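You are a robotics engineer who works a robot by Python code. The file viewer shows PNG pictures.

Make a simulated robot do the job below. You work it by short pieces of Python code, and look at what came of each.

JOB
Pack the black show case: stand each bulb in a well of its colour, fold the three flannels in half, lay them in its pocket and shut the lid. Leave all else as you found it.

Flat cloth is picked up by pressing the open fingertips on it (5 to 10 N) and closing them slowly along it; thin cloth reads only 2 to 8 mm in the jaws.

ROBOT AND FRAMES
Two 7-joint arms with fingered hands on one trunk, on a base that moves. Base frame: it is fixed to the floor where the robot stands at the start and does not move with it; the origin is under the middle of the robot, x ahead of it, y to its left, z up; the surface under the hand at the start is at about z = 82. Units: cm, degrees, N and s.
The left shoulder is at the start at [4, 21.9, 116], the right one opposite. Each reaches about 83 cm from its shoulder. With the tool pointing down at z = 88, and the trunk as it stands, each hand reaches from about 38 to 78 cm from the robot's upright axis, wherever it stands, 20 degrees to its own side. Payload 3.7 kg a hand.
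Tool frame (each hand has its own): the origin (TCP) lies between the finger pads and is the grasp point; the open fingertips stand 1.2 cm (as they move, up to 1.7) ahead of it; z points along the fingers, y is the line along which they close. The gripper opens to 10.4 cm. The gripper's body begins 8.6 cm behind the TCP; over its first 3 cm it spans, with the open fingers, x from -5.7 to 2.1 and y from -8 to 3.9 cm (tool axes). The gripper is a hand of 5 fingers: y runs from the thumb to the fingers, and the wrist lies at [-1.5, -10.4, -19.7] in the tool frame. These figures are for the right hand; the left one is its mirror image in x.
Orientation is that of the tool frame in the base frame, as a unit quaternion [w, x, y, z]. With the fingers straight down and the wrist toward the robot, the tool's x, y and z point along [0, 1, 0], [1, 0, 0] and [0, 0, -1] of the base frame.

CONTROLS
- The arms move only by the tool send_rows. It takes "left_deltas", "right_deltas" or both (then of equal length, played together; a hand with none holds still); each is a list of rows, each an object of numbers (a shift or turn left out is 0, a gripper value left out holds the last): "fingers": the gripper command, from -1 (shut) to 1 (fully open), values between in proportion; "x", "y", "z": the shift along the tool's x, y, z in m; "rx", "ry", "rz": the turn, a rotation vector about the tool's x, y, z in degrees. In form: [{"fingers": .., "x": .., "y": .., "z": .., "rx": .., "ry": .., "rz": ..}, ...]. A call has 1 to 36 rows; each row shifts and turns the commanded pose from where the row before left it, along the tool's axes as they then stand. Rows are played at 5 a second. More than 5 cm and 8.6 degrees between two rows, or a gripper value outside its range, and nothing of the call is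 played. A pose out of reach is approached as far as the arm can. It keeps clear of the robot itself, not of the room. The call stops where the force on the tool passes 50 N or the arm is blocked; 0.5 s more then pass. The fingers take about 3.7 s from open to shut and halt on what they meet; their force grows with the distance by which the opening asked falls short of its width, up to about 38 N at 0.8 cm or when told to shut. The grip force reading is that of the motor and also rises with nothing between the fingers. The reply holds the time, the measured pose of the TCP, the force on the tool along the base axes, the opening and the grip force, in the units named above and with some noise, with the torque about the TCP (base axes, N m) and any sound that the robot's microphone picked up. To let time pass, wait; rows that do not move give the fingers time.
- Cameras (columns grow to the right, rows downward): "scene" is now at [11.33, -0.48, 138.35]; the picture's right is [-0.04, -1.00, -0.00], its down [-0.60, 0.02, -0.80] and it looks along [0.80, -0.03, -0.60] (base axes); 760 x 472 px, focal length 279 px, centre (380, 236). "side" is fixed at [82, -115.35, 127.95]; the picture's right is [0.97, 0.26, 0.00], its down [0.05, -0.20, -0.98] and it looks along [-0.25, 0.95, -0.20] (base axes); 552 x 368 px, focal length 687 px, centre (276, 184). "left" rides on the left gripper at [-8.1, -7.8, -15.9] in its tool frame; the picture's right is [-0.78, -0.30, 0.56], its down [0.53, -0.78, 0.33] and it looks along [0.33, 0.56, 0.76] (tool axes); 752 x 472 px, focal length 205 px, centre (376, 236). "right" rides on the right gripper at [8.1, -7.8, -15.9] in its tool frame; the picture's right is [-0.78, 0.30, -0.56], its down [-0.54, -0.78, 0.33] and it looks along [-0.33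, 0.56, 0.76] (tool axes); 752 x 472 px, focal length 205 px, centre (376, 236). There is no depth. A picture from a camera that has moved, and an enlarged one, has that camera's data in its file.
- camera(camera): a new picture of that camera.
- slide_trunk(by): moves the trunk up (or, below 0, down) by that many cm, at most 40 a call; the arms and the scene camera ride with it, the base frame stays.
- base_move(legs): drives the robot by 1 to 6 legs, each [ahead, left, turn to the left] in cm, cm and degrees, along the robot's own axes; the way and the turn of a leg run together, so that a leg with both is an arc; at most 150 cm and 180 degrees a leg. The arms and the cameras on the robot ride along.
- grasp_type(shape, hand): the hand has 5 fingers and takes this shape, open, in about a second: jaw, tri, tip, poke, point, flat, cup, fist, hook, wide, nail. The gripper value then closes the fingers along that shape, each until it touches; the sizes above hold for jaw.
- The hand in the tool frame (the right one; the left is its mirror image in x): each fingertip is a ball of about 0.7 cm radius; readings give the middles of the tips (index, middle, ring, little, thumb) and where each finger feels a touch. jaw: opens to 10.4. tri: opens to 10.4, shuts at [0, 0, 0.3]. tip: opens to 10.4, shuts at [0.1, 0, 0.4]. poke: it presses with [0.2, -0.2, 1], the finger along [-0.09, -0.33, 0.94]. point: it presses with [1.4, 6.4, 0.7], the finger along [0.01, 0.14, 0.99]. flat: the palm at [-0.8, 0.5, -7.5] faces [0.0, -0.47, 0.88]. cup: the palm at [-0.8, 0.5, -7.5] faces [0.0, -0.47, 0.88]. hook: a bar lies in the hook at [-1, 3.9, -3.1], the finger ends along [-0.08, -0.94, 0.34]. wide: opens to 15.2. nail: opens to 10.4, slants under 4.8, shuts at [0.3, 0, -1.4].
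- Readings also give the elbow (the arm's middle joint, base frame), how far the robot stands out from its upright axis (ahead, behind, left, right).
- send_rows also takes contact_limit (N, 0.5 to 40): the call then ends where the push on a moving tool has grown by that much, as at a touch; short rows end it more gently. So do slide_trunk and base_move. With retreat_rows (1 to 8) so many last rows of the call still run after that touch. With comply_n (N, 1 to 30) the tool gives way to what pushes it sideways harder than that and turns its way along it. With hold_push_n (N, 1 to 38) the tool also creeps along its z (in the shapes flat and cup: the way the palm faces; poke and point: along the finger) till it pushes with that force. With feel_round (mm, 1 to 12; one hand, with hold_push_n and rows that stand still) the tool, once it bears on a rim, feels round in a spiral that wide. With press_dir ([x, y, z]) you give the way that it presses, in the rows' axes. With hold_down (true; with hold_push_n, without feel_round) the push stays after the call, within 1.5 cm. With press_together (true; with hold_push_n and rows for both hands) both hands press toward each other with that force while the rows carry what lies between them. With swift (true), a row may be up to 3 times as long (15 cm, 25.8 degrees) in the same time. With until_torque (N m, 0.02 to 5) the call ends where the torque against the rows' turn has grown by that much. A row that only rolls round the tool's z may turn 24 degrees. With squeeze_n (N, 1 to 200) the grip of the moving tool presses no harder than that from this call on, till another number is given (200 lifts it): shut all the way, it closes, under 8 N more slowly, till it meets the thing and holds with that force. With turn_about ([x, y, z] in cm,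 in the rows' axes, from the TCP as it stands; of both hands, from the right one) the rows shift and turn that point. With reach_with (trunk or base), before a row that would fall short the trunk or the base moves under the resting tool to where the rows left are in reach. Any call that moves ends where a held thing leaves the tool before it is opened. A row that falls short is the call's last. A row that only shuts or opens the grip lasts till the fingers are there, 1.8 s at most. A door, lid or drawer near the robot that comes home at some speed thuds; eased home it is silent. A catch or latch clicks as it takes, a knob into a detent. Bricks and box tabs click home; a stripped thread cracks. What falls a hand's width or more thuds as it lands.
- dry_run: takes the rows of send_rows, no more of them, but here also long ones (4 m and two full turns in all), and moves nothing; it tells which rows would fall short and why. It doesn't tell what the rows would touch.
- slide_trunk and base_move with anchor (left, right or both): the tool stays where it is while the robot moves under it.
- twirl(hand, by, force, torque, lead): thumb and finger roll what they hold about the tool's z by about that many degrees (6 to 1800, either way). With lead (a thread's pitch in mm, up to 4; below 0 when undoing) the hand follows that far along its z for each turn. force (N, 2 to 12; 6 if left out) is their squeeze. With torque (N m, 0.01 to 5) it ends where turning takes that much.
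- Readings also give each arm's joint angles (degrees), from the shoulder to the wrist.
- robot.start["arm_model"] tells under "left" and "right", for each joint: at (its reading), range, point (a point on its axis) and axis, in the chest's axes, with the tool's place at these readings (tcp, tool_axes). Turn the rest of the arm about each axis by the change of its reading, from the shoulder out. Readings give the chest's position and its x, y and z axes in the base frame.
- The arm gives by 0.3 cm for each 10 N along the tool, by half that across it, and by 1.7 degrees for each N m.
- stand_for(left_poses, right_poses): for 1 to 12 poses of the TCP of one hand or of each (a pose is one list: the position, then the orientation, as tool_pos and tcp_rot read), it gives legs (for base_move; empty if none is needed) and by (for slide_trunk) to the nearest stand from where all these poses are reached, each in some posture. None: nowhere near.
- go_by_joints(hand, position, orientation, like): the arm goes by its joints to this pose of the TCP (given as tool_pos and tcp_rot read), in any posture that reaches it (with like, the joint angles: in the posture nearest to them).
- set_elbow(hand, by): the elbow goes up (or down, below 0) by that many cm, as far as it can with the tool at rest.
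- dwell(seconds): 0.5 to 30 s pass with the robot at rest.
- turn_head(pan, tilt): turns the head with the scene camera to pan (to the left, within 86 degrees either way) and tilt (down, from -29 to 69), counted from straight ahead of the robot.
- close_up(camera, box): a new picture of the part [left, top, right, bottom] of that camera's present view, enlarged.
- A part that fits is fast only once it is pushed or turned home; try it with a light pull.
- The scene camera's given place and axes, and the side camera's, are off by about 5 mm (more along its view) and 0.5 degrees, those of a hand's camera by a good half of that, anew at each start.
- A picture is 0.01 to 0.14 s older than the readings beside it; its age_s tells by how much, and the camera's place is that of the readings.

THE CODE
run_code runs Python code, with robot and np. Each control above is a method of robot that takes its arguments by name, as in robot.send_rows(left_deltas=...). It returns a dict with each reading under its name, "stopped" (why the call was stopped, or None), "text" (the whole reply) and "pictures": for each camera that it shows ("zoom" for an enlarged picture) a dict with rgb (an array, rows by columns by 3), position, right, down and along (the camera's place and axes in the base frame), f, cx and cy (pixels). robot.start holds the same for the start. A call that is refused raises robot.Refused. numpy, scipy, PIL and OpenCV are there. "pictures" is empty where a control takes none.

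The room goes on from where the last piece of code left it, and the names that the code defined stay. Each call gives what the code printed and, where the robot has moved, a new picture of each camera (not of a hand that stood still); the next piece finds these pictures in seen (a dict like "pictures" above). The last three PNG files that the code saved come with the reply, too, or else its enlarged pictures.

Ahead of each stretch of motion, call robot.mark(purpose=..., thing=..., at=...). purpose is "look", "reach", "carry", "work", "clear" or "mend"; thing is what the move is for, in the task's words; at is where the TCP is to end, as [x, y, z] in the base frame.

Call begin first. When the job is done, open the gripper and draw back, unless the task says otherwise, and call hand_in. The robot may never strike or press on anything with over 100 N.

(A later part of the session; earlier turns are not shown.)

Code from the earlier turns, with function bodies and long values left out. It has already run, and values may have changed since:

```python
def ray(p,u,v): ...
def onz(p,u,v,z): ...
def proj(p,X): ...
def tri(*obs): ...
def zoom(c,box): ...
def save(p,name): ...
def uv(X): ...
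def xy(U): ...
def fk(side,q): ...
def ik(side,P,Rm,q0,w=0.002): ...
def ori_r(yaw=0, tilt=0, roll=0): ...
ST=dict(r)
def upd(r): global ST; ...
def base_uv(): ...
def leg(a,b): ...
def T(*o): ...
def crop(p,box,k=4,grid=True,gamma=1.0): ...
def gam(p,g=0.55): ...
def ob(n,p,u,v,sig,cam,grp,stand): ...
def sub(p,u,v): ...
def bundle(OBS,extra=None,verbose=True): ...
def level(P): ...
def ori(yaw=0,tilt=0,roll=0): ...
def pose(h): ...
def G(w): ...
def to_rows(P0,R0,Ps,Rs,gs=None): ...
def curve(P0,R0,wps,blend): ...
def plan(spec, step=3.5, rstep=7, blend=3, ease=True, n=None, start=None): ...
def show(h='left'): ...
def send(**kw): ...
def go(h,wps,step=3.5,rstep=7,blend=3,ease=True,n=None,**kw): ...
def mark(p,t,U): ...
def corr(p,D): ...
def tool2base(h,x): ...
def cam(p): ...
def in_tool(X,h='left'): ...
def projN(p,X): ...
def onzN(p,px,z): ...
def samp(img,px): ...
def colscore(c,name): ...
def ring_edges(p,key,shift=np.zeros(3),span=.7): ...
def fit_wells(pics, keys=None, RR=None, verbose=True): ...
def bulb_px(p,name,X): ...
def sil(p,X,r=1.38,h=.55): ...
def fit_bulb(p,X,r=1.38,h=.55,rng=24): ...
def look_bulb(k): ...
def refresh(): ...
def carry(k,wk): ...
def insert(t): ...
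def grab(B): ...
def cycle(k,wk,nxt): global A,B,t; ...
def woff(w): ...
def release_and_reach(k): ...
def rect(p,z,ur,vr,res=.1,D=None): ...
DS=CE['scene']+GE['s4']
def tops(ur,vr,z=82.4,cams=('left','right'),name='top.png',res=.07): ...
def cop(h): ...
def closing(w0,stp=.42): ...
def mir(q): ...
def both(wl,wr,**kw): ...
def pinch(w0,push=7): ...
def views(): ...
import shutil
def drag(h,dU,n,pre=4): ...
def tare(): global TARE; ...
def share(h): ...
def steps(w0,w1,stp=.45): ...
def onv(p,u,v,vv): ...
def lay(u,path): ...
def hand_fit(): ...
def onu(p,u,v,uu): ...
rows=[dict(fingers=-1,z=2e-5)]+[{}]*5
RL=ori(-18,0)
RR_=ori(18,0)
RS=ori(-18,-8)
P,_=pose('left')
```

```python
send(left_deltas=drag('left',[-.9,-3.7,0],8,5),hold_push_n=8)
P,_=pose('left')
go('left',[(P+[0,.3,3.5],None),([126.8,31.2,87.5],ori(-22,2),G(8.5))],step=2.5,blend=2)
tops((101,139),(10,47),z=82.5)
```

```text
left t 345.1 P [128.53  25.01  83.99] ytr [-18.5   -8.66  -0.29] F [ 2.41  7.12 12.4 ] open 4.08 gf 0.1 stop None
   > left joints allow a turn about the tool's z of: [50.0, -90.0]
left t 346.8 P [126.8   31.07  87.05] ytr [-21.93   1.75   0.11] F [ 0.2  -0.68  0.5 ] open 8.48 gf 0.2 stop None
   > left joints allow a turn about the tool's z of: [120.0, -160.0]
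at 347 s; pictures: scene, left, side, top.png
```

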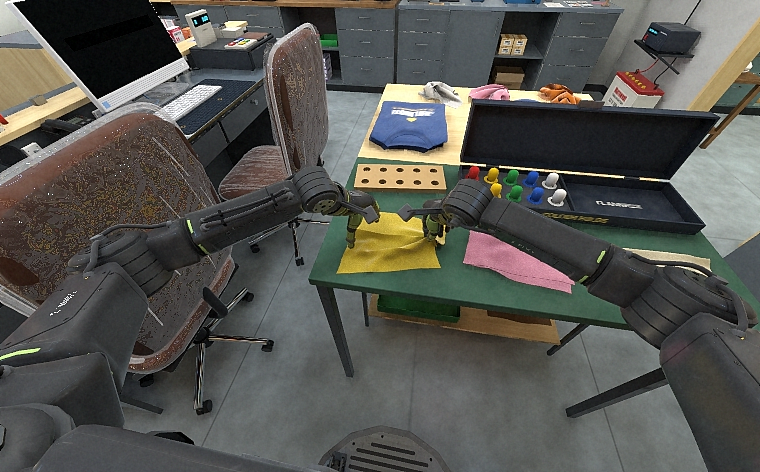

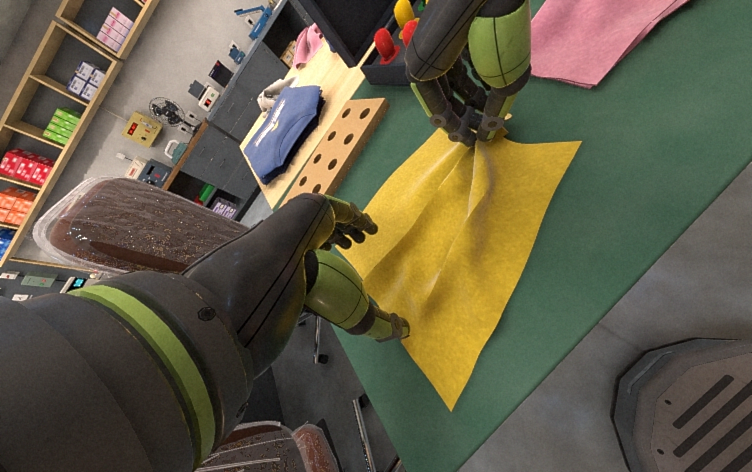

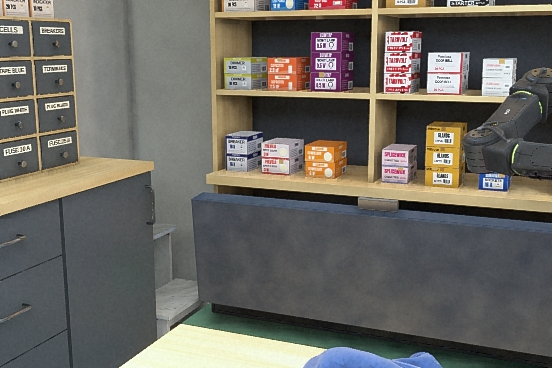

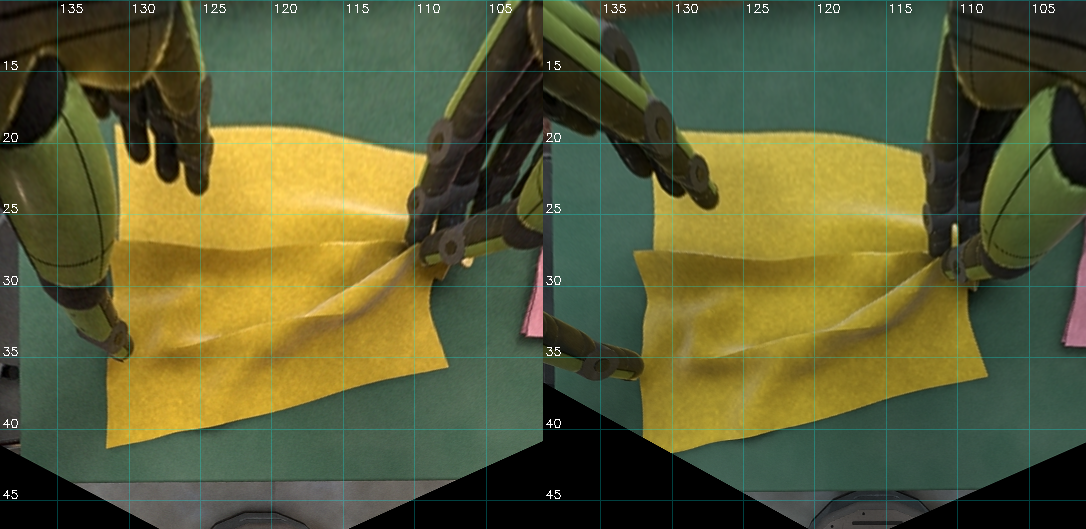

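```python
mark('work','yellow flannel',[127.3,29,83.5])
go('left',[([127.3,30.1,84.1],ori(-20,2.5),G(8.2))],step=1.3)
tare()
rows=[{}]*5+[dict(fingers=G(w),y=.0015) for w in np.linspace(8.2,5.2,9)[1:]]+[{}]*2
send(left_deltas=rows,hold_push_n=9,squeeze_n=20);share('left')
tops((101,139),(10,47),z=82.4);views()
```

```text
left t 348.4 P [127.29  30.14  84.04] ytr [-20.06   2.28  -0.14] F [ 0.1  -0.69  0.8 ] open 8.15 gf 0.1 stop None
   > left joints allow a turn about the tool's z of: [110.0, -150.0]
left t 351.9 P [126.81  28.96  83.51] ytr [-20.04   1.33  -0.14] F [ 0.4  -0.65  0.5 ] open 2.54 gf 20.3 stop stopped in row 15 (left hand): the held thing left the tool; the commanded pose is now the measured one
   > left_mean force: [3.2, 6.77, 12.52]
   > right_mean force: [0.51, -0.66, -0.6]
   > left joints allow a turn about the tool's z of: [90.0, -130.0]
   > stopped in row 15 (left hand): the held thing left the tool; the commanded pose is now the measured one
left F [ 0.27 -0.15  0.3 ] cop y -25.20 fingers 1.15 thumb -0.59 share on fingers -14.14 z [-0.03  0.22 -0.27]
at 353 s; pictures: scene, left, side, top.png, a.png
```

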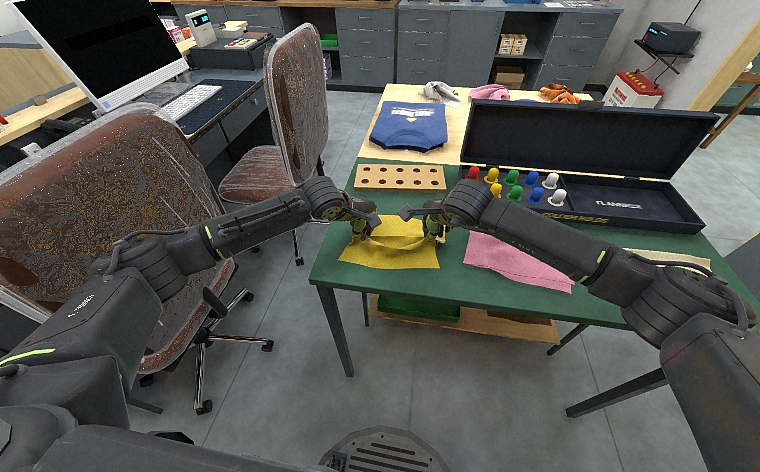

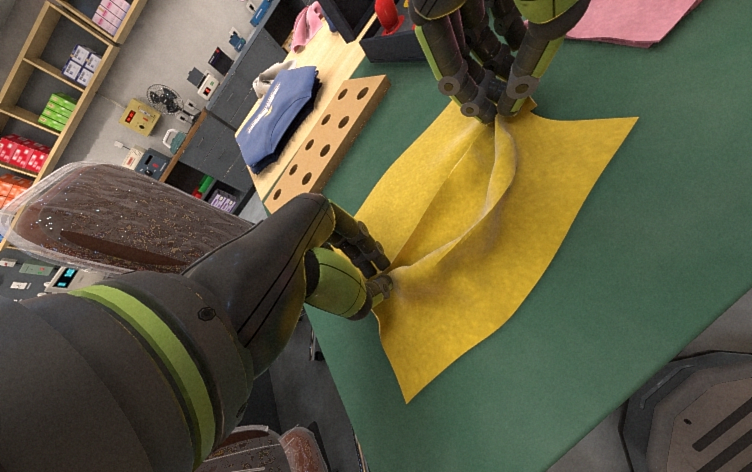

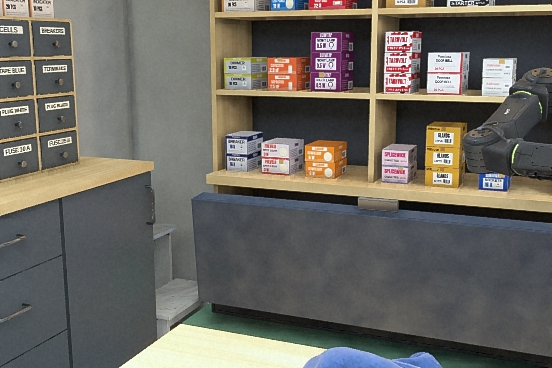

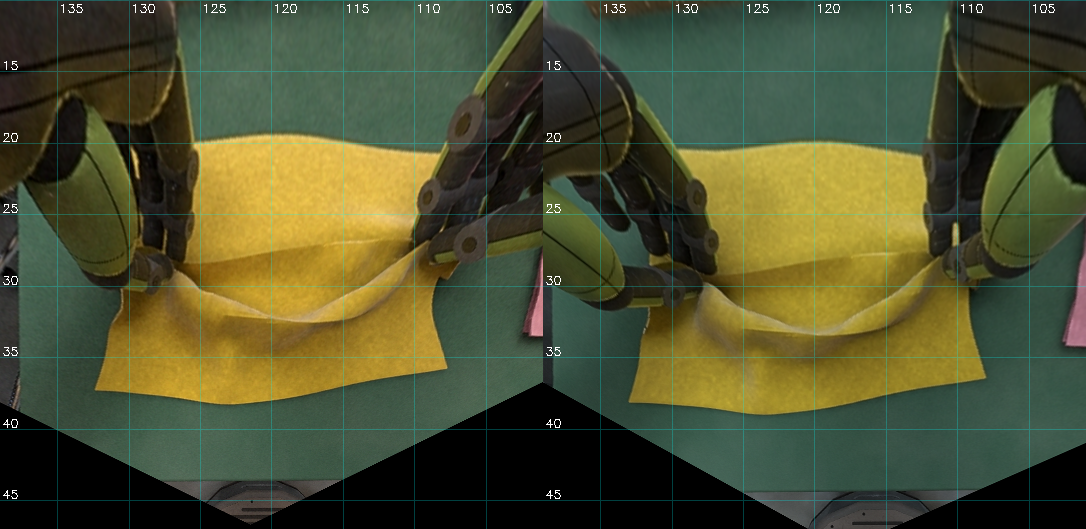

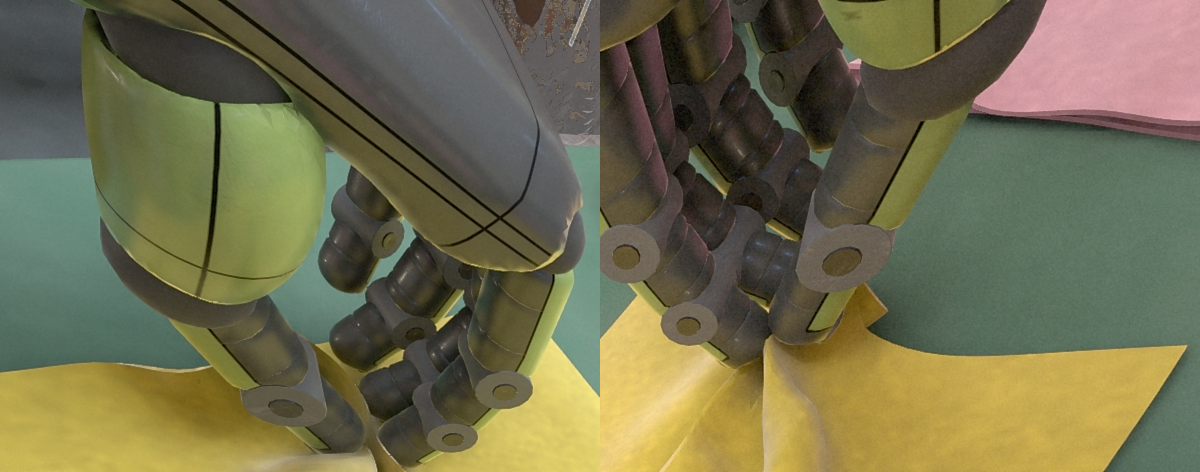

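```python
import inspect
show('left'); show('right')
print(base_uv())
views()
```

```text
left t 351.9 P [126.81  28.96  83.51] ytr [-20.04   1.33  -0.14] F [ 0.4  -0.65  0.5 ] open 2.54 gf 20.3 stop stopped in row 15 (left hand): the held thing left the tool; the commanded pose is now the measured one
right t 351.9 P [111.3   29.86  85.86] ytr [17.72  0.12  0.1 ] F [ 0.82 -0.08 -0.5 ] open 0.14 gf 14.7 stop stopped in row 15 (left hand): the held thing left the tool; the commanded pose is now the measured one
[113.28  87.38 -90.3 ]
at 353 s; pictures: a.png
```

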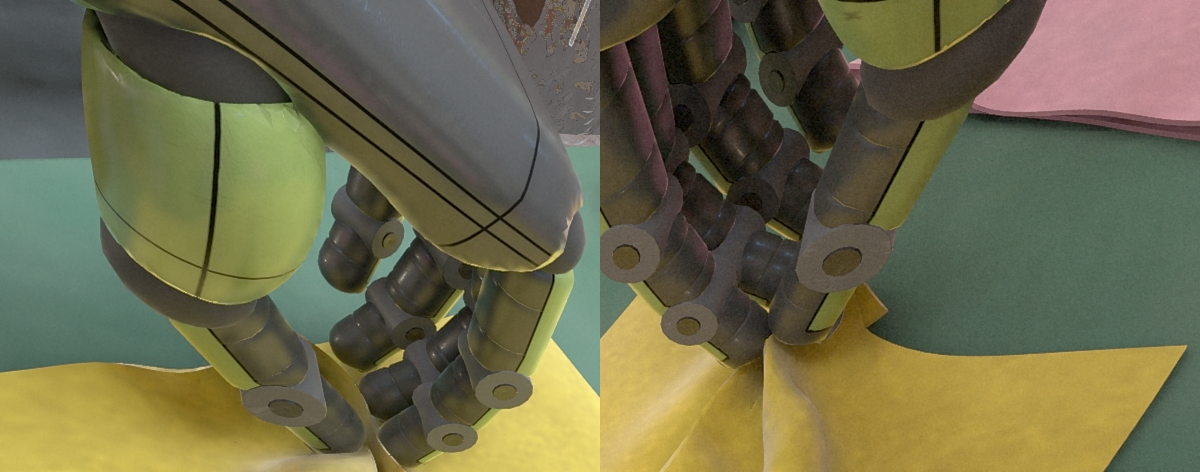

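```python
P,R=pose('left')
mark('work','yellow flannel',P)
r=send(left_deltas=[dict(fingers=-1,z=2e-5)]+[{}]*5,hold_push_n=8,squeeze_n=15)
print(ST['left_fingertips'])
views()
```

```text
left t 354.7 P [126.79  28.79  83.65] ytr [-20.17   1.95  -0.22] F [ 1.28 -1.84  9.9 ] open 0.0 gf 14.7 stop None
   > left_mean force: [-0.22, -2.03, 8.66]
   > right_mean force: [0.63, -0.48, -0.54]
   > left joints allow a turn about the tool's z of: [90.0, -130.0]
[[-0.93, 0.11, 0.42], [0.98, 0.11, 0.53], [2.83, 0.03, 0.0], [4.35, 0.18, -1.2], [-0.23, -1.25, 0.25]]
at 355 s; pictures: scene, left, side, a.png
```

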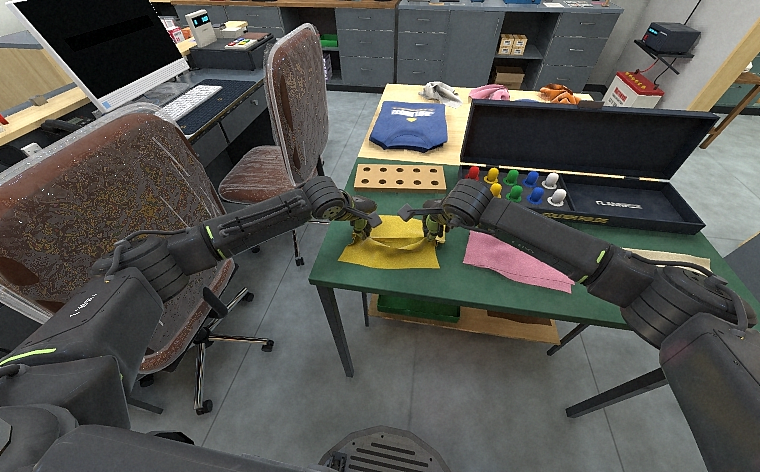

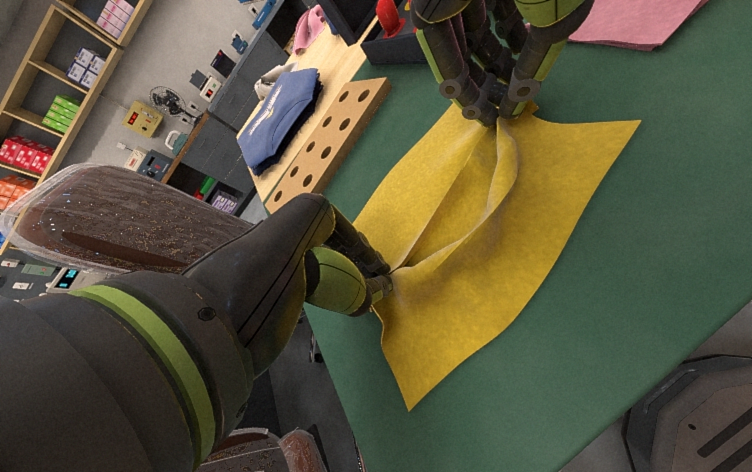

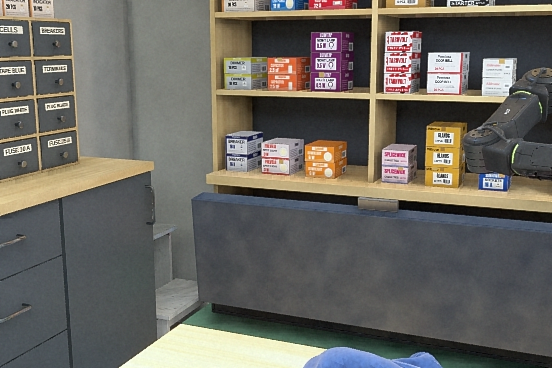

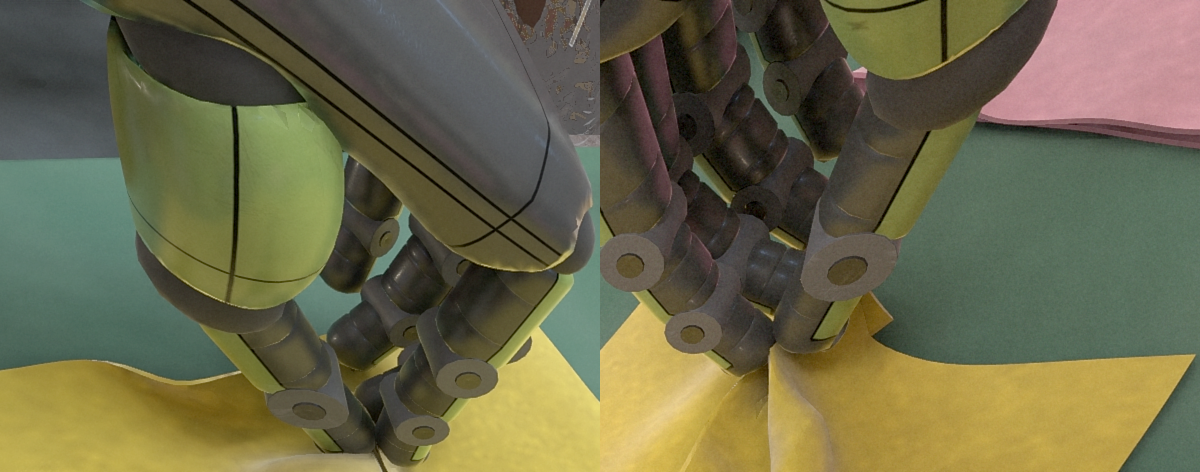

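```python
PL,RL=pose('left');PR,RR=pose('right')
mark('work','yellow flannel',[PL[0],PL[1],88])
r=both([([PL[0],PL[1]+.3,88.0],ori(-20,1))],[([PR[0],PR[1],88.0],ori(18,0))],step=1.2)
print(ST['left_fingertips'])
views()
```

```text
left t 357.1 P [126.82  29.31  87.46] ytr [-20.18   0.86  -0.14] F [-0.14 -0.42  0.7 ] open 0.0 gf 14.8 stop None
right t 357.1 P [111.36  29.94  87.95] ytr [17.72  0.23 -0.02] F [ 0.59 -0.62 -1.1 ] open 0.14 gf 15.2 stop None
   > left joints allow a turn about the tool's z of: [100.0, -140.0]
   > right joints allow a turn about the tool's z of: [110.0, -30.0]
[[-0.3, 0.12, 0.33], [1.07, 0.13, 0.54], [2.83, 0.03, 0.0], [4.35, 0.18, -1.2], [0.02, -1.21, 0.18]]
at 357 s; pictures: scene, right, left, side, a.png
```

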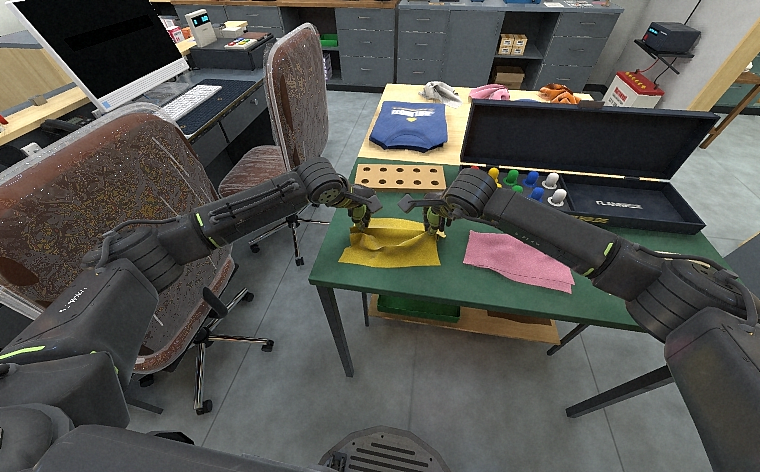

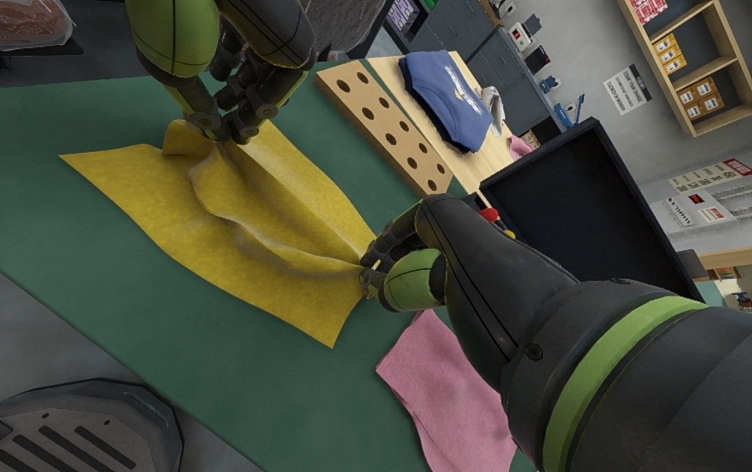

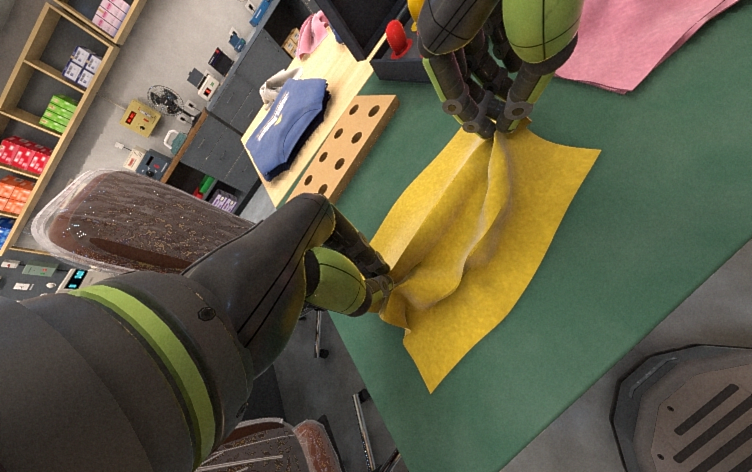

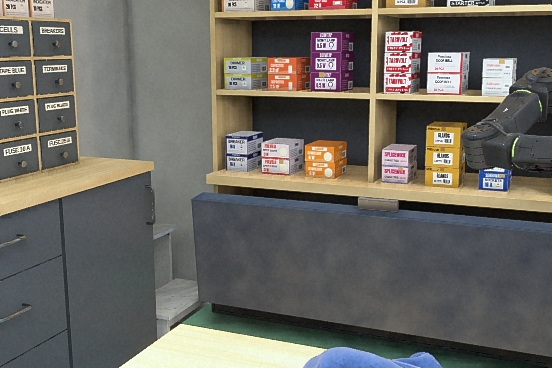

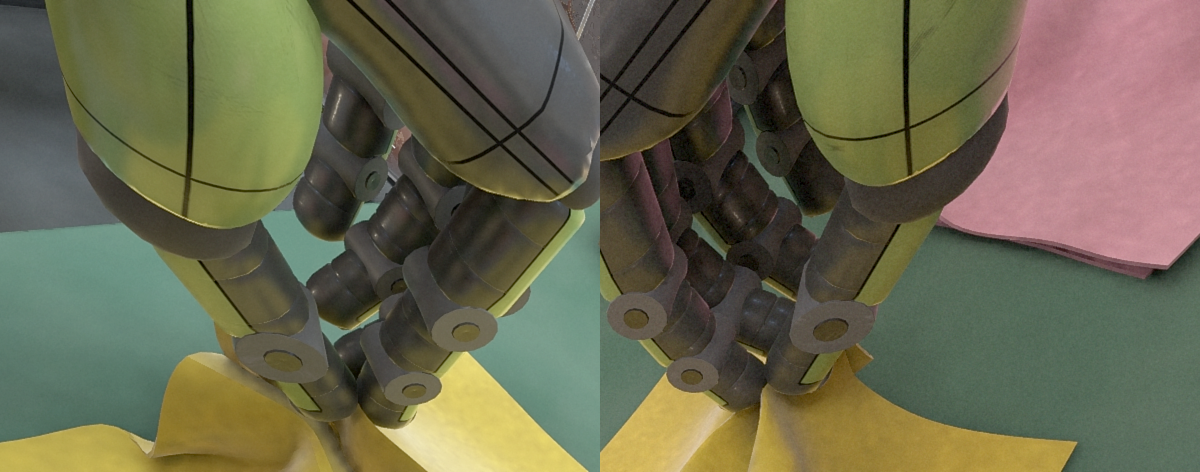

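```python
tops((102,138),(14,44),cams=('left','right'),res=.06)
z=zoom('scene',[320,180,470,280]);save(gam(z,.8),'b.png')
z2=zoom('right',[40,60,400,360]);save(gam(z2,.7),'c.png')
```

```text
at 357 s; pictures: top.png, b.png, c.png
```

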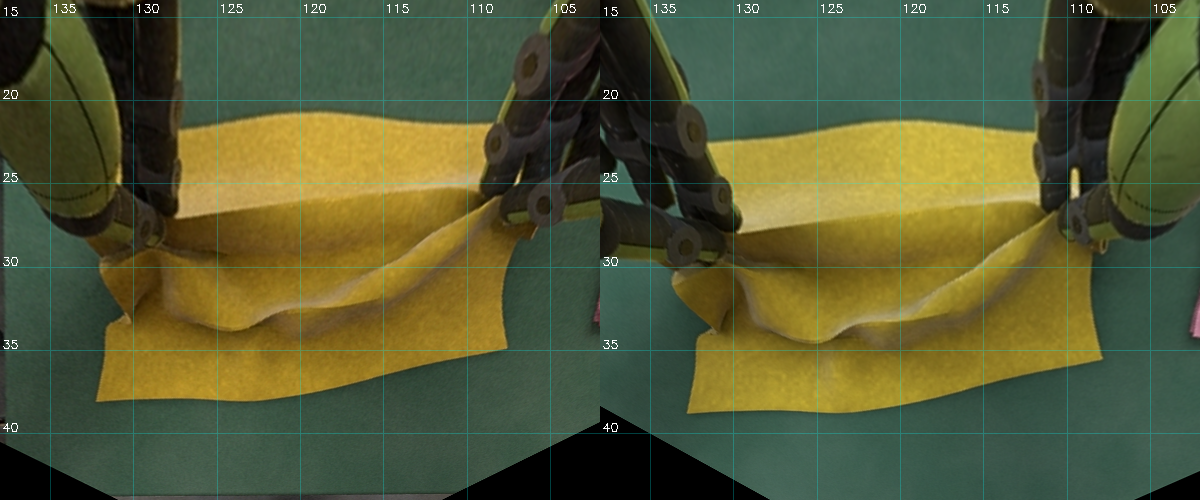

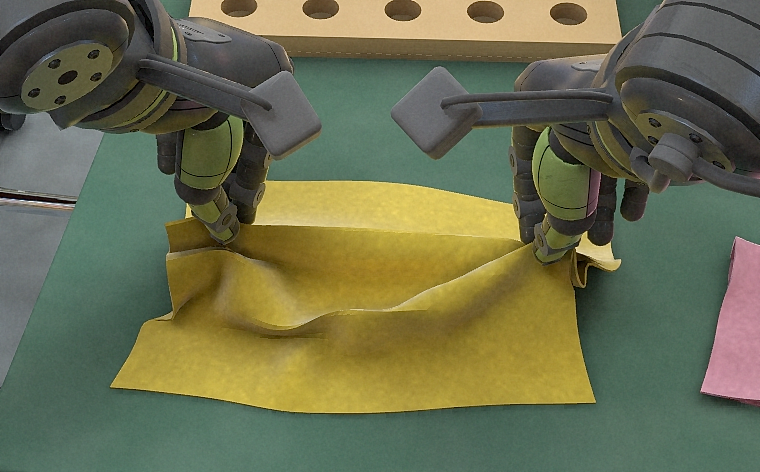

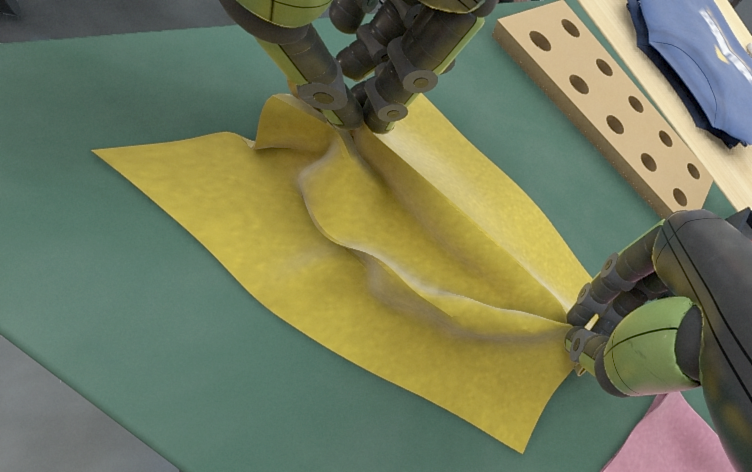

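```python
zs=zoom('scene',[330,210,400,270]);save(gam(zs,.8),'a.png')
zr=zoom('right',[130,90,290,200]);save(gam(zr,.7),'b.png')
p0=robot.start['pictures']['scene']
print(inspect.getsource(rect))
save(rect(p0,82.4,(100,140),(10,46),.06,DS),'c.png')
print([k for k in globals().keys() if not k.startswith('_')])
```

```text
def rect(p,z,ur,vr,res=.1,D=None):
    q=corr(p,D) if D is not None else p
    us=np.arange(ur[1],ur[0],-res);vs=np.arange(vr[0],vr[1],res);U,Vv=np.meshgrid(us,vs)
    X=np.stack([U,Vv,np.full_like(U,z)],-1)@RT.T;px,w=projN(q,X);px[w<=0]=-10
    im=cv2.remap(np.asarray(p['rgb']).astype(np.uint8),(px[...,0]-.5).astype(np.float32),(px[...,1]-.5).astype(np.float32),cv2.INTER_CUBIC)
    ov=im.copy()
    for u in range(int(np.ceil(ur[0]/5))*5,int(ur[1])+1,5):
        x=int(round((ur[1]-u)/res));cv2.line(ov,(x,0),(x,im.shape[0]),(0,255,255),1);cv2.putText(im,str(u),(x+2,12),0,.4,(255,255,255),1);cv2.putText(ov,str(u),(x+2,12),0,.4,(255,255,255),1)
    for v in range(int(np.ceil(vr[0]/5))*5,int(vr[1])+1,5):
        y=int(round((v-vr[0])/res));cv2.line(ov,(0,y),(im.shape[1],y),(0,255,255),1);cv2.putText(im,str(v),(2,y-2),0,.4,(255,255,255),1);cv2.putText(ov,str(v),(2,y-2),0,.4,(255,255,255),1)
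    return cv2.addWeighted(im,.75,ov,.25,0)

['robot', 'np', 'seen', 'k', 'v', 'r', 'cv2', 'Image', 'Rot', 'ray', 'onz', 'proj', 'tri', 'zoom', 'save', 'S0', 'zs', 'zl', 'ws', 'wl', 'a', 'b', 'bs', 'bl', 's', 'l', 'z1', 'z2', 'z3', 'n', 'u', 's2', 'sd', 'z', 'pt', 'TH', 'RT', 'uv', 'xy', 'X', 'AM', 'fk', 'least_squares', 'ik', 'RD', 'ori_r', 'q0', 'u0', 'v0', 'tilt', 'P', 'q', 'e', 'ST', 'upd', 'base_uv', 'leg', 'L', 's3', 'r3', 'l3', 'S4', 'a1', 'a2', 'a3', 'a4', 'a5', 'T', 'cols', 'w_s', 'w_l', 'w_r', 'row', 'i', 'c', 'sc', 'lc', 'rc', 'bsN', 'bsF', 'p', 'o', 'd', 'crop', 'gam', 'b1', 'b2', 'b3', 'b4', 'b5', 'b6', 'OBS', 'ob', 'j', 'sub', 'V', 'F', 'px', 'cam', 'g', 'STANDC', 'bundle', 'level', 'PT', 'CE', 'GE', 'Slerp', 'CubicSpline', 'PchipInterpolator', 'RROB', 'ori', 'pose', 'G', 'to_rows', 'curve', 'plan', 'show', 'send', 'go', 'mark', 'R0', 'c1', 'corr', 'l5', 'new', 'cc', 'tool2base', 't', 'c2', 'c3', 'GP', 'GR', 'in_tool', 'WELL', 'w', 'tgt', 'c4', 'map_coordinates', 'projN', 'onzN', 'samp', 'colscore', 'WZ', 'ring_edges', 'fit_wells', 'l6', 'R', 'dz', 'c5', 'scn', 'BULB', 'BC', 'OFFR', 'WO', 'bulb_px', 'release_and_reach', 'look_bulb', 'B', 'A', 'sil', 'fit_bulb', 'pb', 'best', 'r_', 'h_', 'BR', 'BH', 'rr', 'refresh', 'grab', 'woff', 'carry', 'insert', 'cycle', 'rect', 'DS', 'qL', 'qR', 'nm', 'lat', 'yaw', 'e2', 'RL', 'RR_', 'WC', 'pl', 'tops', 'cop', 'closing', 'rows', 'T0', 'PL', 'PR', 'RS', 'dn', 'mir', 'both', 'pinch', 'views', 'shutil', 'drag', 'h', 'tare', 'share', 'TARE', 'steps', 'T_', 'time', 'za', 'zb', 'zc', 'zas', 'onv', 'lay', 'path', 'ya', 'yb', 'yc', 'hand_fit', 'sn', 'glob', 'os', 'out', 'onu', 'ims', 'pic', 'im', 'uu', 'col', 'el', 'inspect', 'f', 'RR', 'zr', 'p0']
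at 357 s; pictures: a.png, b.png, c.png
```

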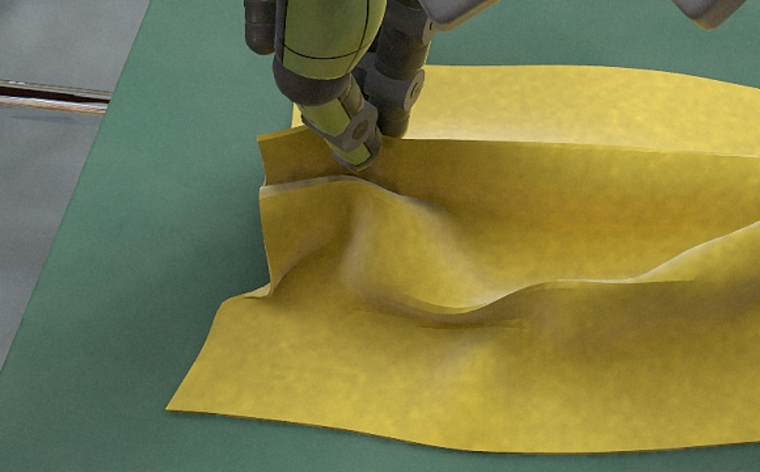

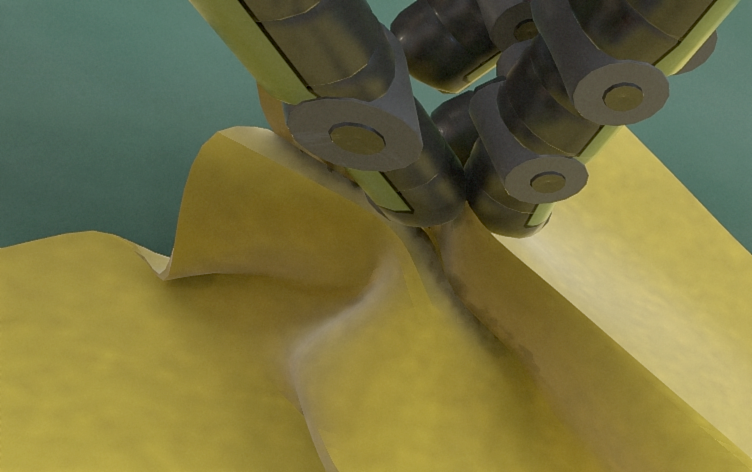

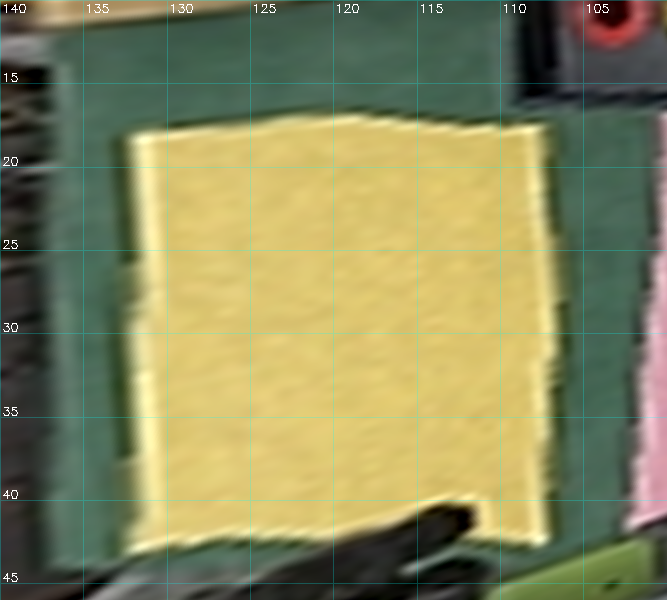

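```python
mark('work','yellow flannel',[127,31,95.5])
r=both([([127.0,31,95.5],ori(-20,1))],[([111.4,31.3,95.5],ori(18,0))],step=1.6)
views()
z=zoom('scene',[320,170,470,290]);save(gam(z,.8),'b.png')
```

```text
left t 359.0 P [127.02  30.98  95.5 ] ytr [-19.93   0.67   0.17] F [ 0.07 -0.49  0.5 ] open 0.0 gf 15.0 stop None
right t 359.0 P [111.41  31.32  95.53] ytr [18.3  -0.34  0.03] F [ 0.65 -0.31 -0.8 ] open 0.14 gf 14.7 stop None
   > left joints allow a turn about the tool's z of: [120.0, -150.0]
   > right joints allow a turn about the tool's z of: [120.0, -30.0]
at 360 s; pictures: scene, right, left, side, a.png, b.png
```

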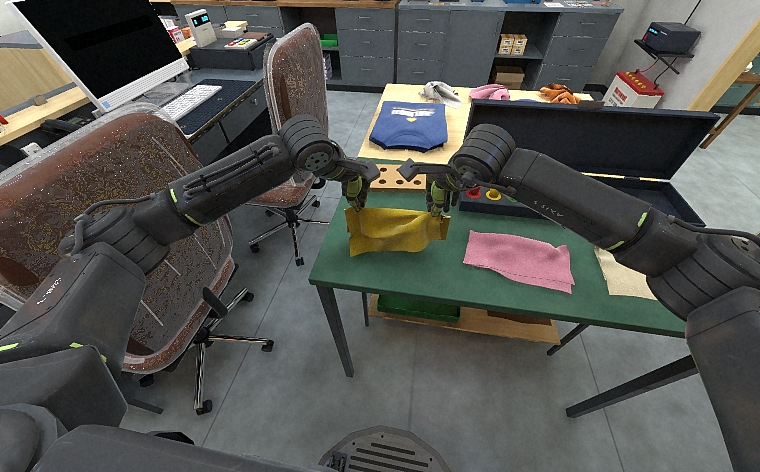

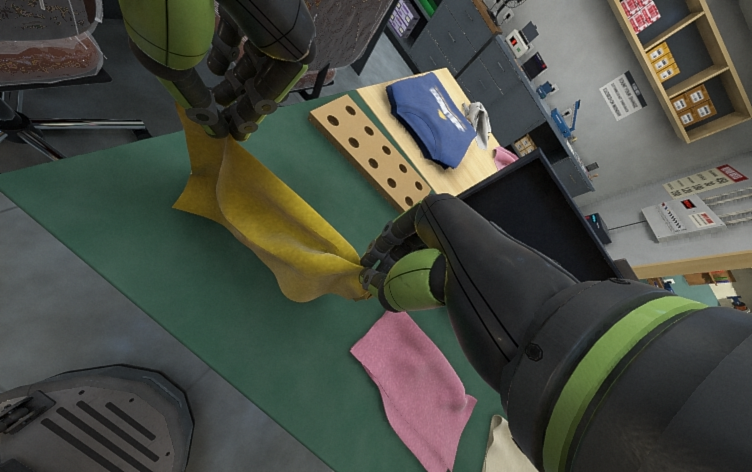

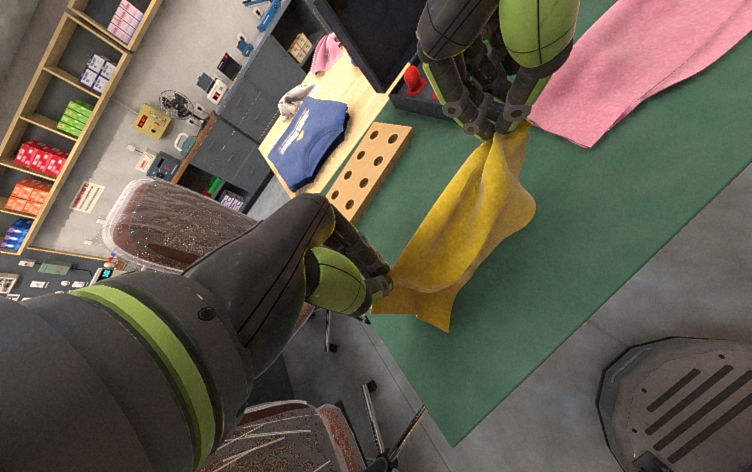

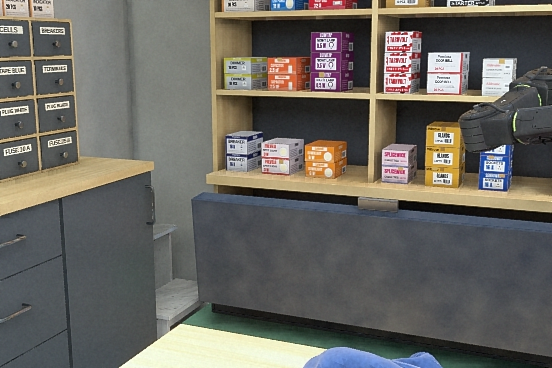

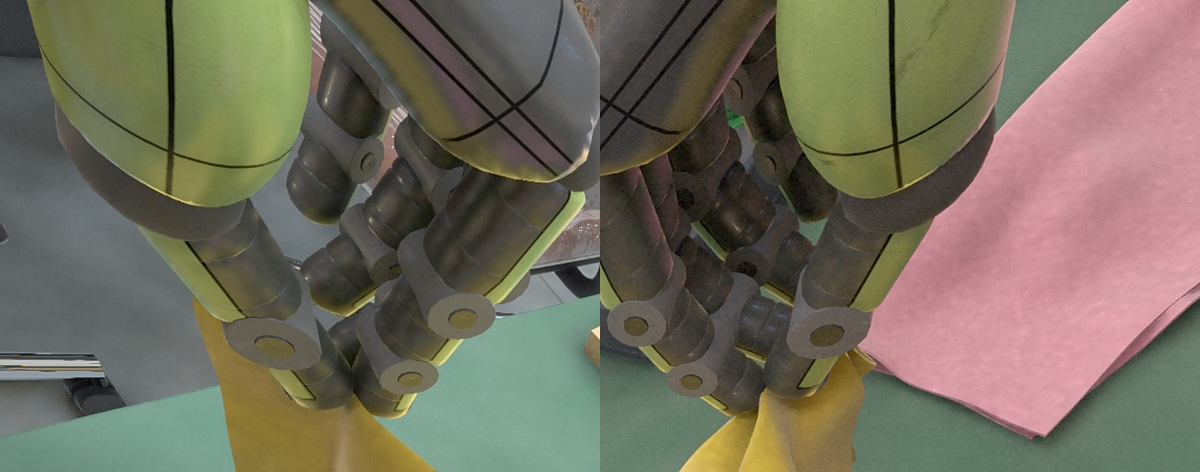

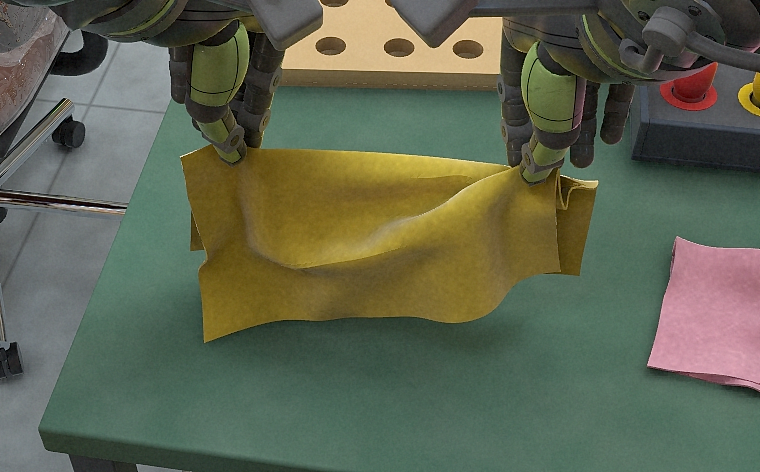

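```python
mark('work','yellow flannel',[127,20.5,84.4])
r=both([([127.0,28.5,92.3],ori(-20,1)),([127.0,22.8,86.2],ori(-20,1)),([127.0,20.3,84.4],ori(-20,1))],
       [([111.3,28.8,92.3],ori(18,1)),([111.2,23.1,86.2],ori(18,1)),([111.2,20.6,84.4],ori(18,1))],step=1.4,blend=2)
views()
z=zoom('scene',[320,170,470,290]);save(gam(z,.8),'b.png')
tops((102,138),(12,42),cams=('left','right'),res=.06)
```

```text
left t 363.7 P [127.01  20.18  84.69] ytr [-19.93   1.14   0.17] F [ 0.34 -0.96  4.2 ] open 0.0 gf 15.1 stop None
right t 363.7 P [111.18  20.55  84.38] ytr [17.84  1.13 -0.21] F [ 0.64 -0.21 -0.5 ] open 0.11 gf 15.3 stop None
   > left joints allow a turn about the tool's z of: [40.0, -80.0]
   > right joints allow a turn about the tool's z of: [60.0, -10.0]
at 364 s; pictures: scene, right, left, side, a.png, b.png, top.png
```

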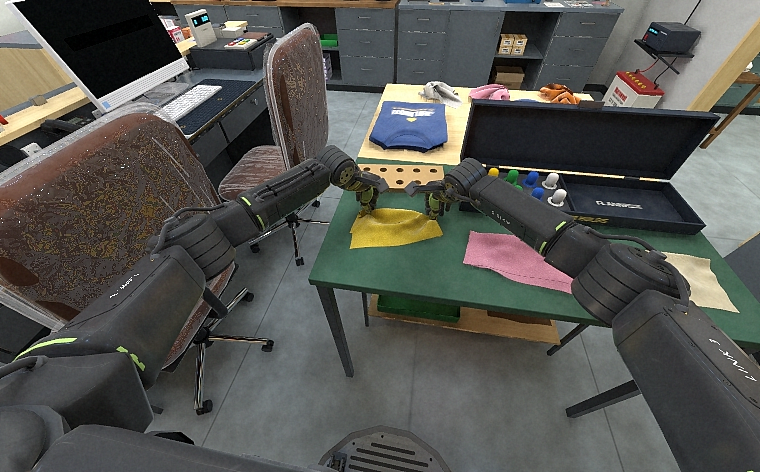

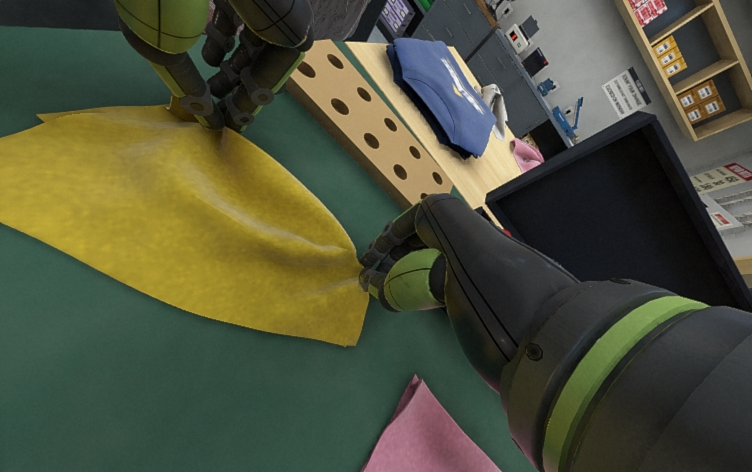

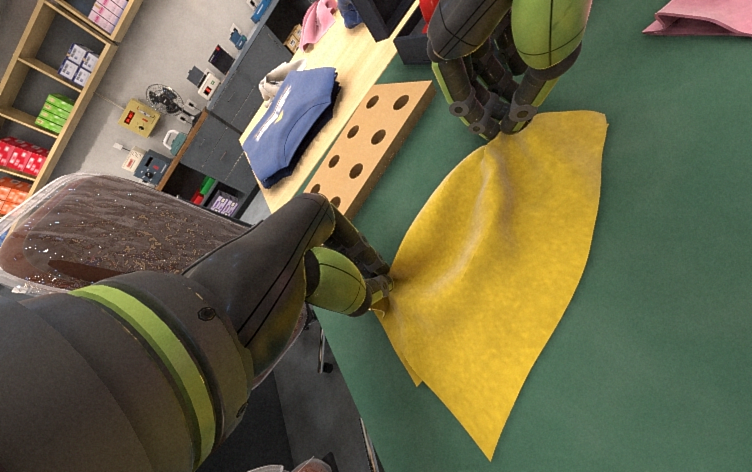

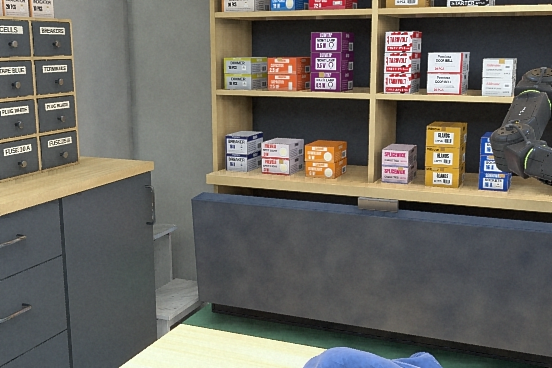

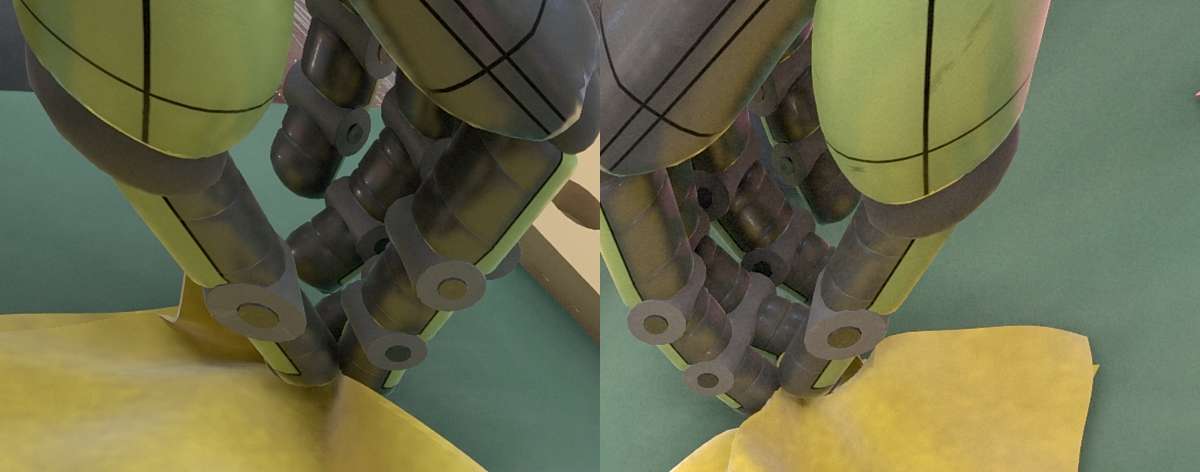

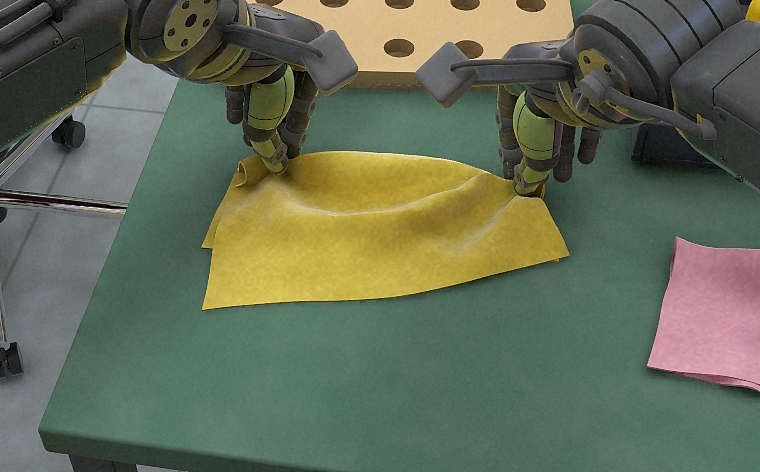

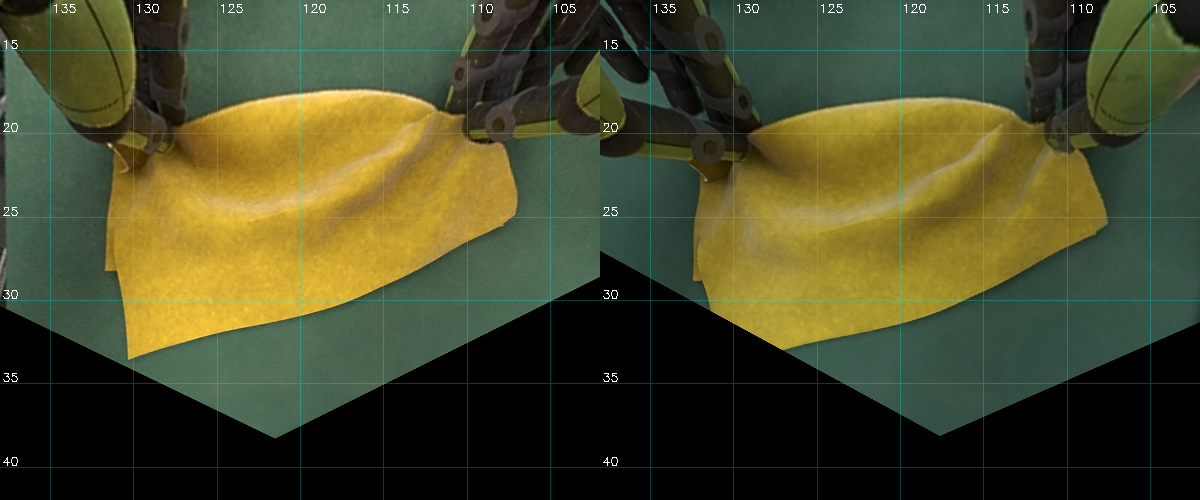

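```python
mark('clear','yellow flannel',[127,20.8,86])
r=both([([127.0,20.3,84.9],ori(-20,1),G(5.5)),([127.0,20.8,86.0],ori(-20,1),G(5.5))],
       [([111.2,20.6,84.6],ori(18,1),G(5.5)),([111.2,21.0,86.0],ori(18,1),G(5.5))],n=9,blend=.5)
views()
z=zoom('scene',[320,170,470,290]);save(gam(z,.8),'b.png')
tops((102,138),(12,42),cams=('left','right'),res=.06)
```

```text
left t 365.9 P [127.05  20.88  85.71] ytr [-19.93   0.86  -0.14] F [ 0.35 -0.35  0.5 ] open 5.43 gf 0.0 stop None
right t 365.9 P [111.22  21.    85.96] ytr [18.3   1.05  0.14] F [ 0.5  -0.64 -0.6 ] open 5.51 gf 0.0 stop None
   > left joints allow a turn about the tool's z of: [50.0, -90.0]
   > right joints allow a turn about the tool's z of: [60.0, -10.0]
at 366 s; pictures: scene, right, left, side, a.png, b.png, top.png
```

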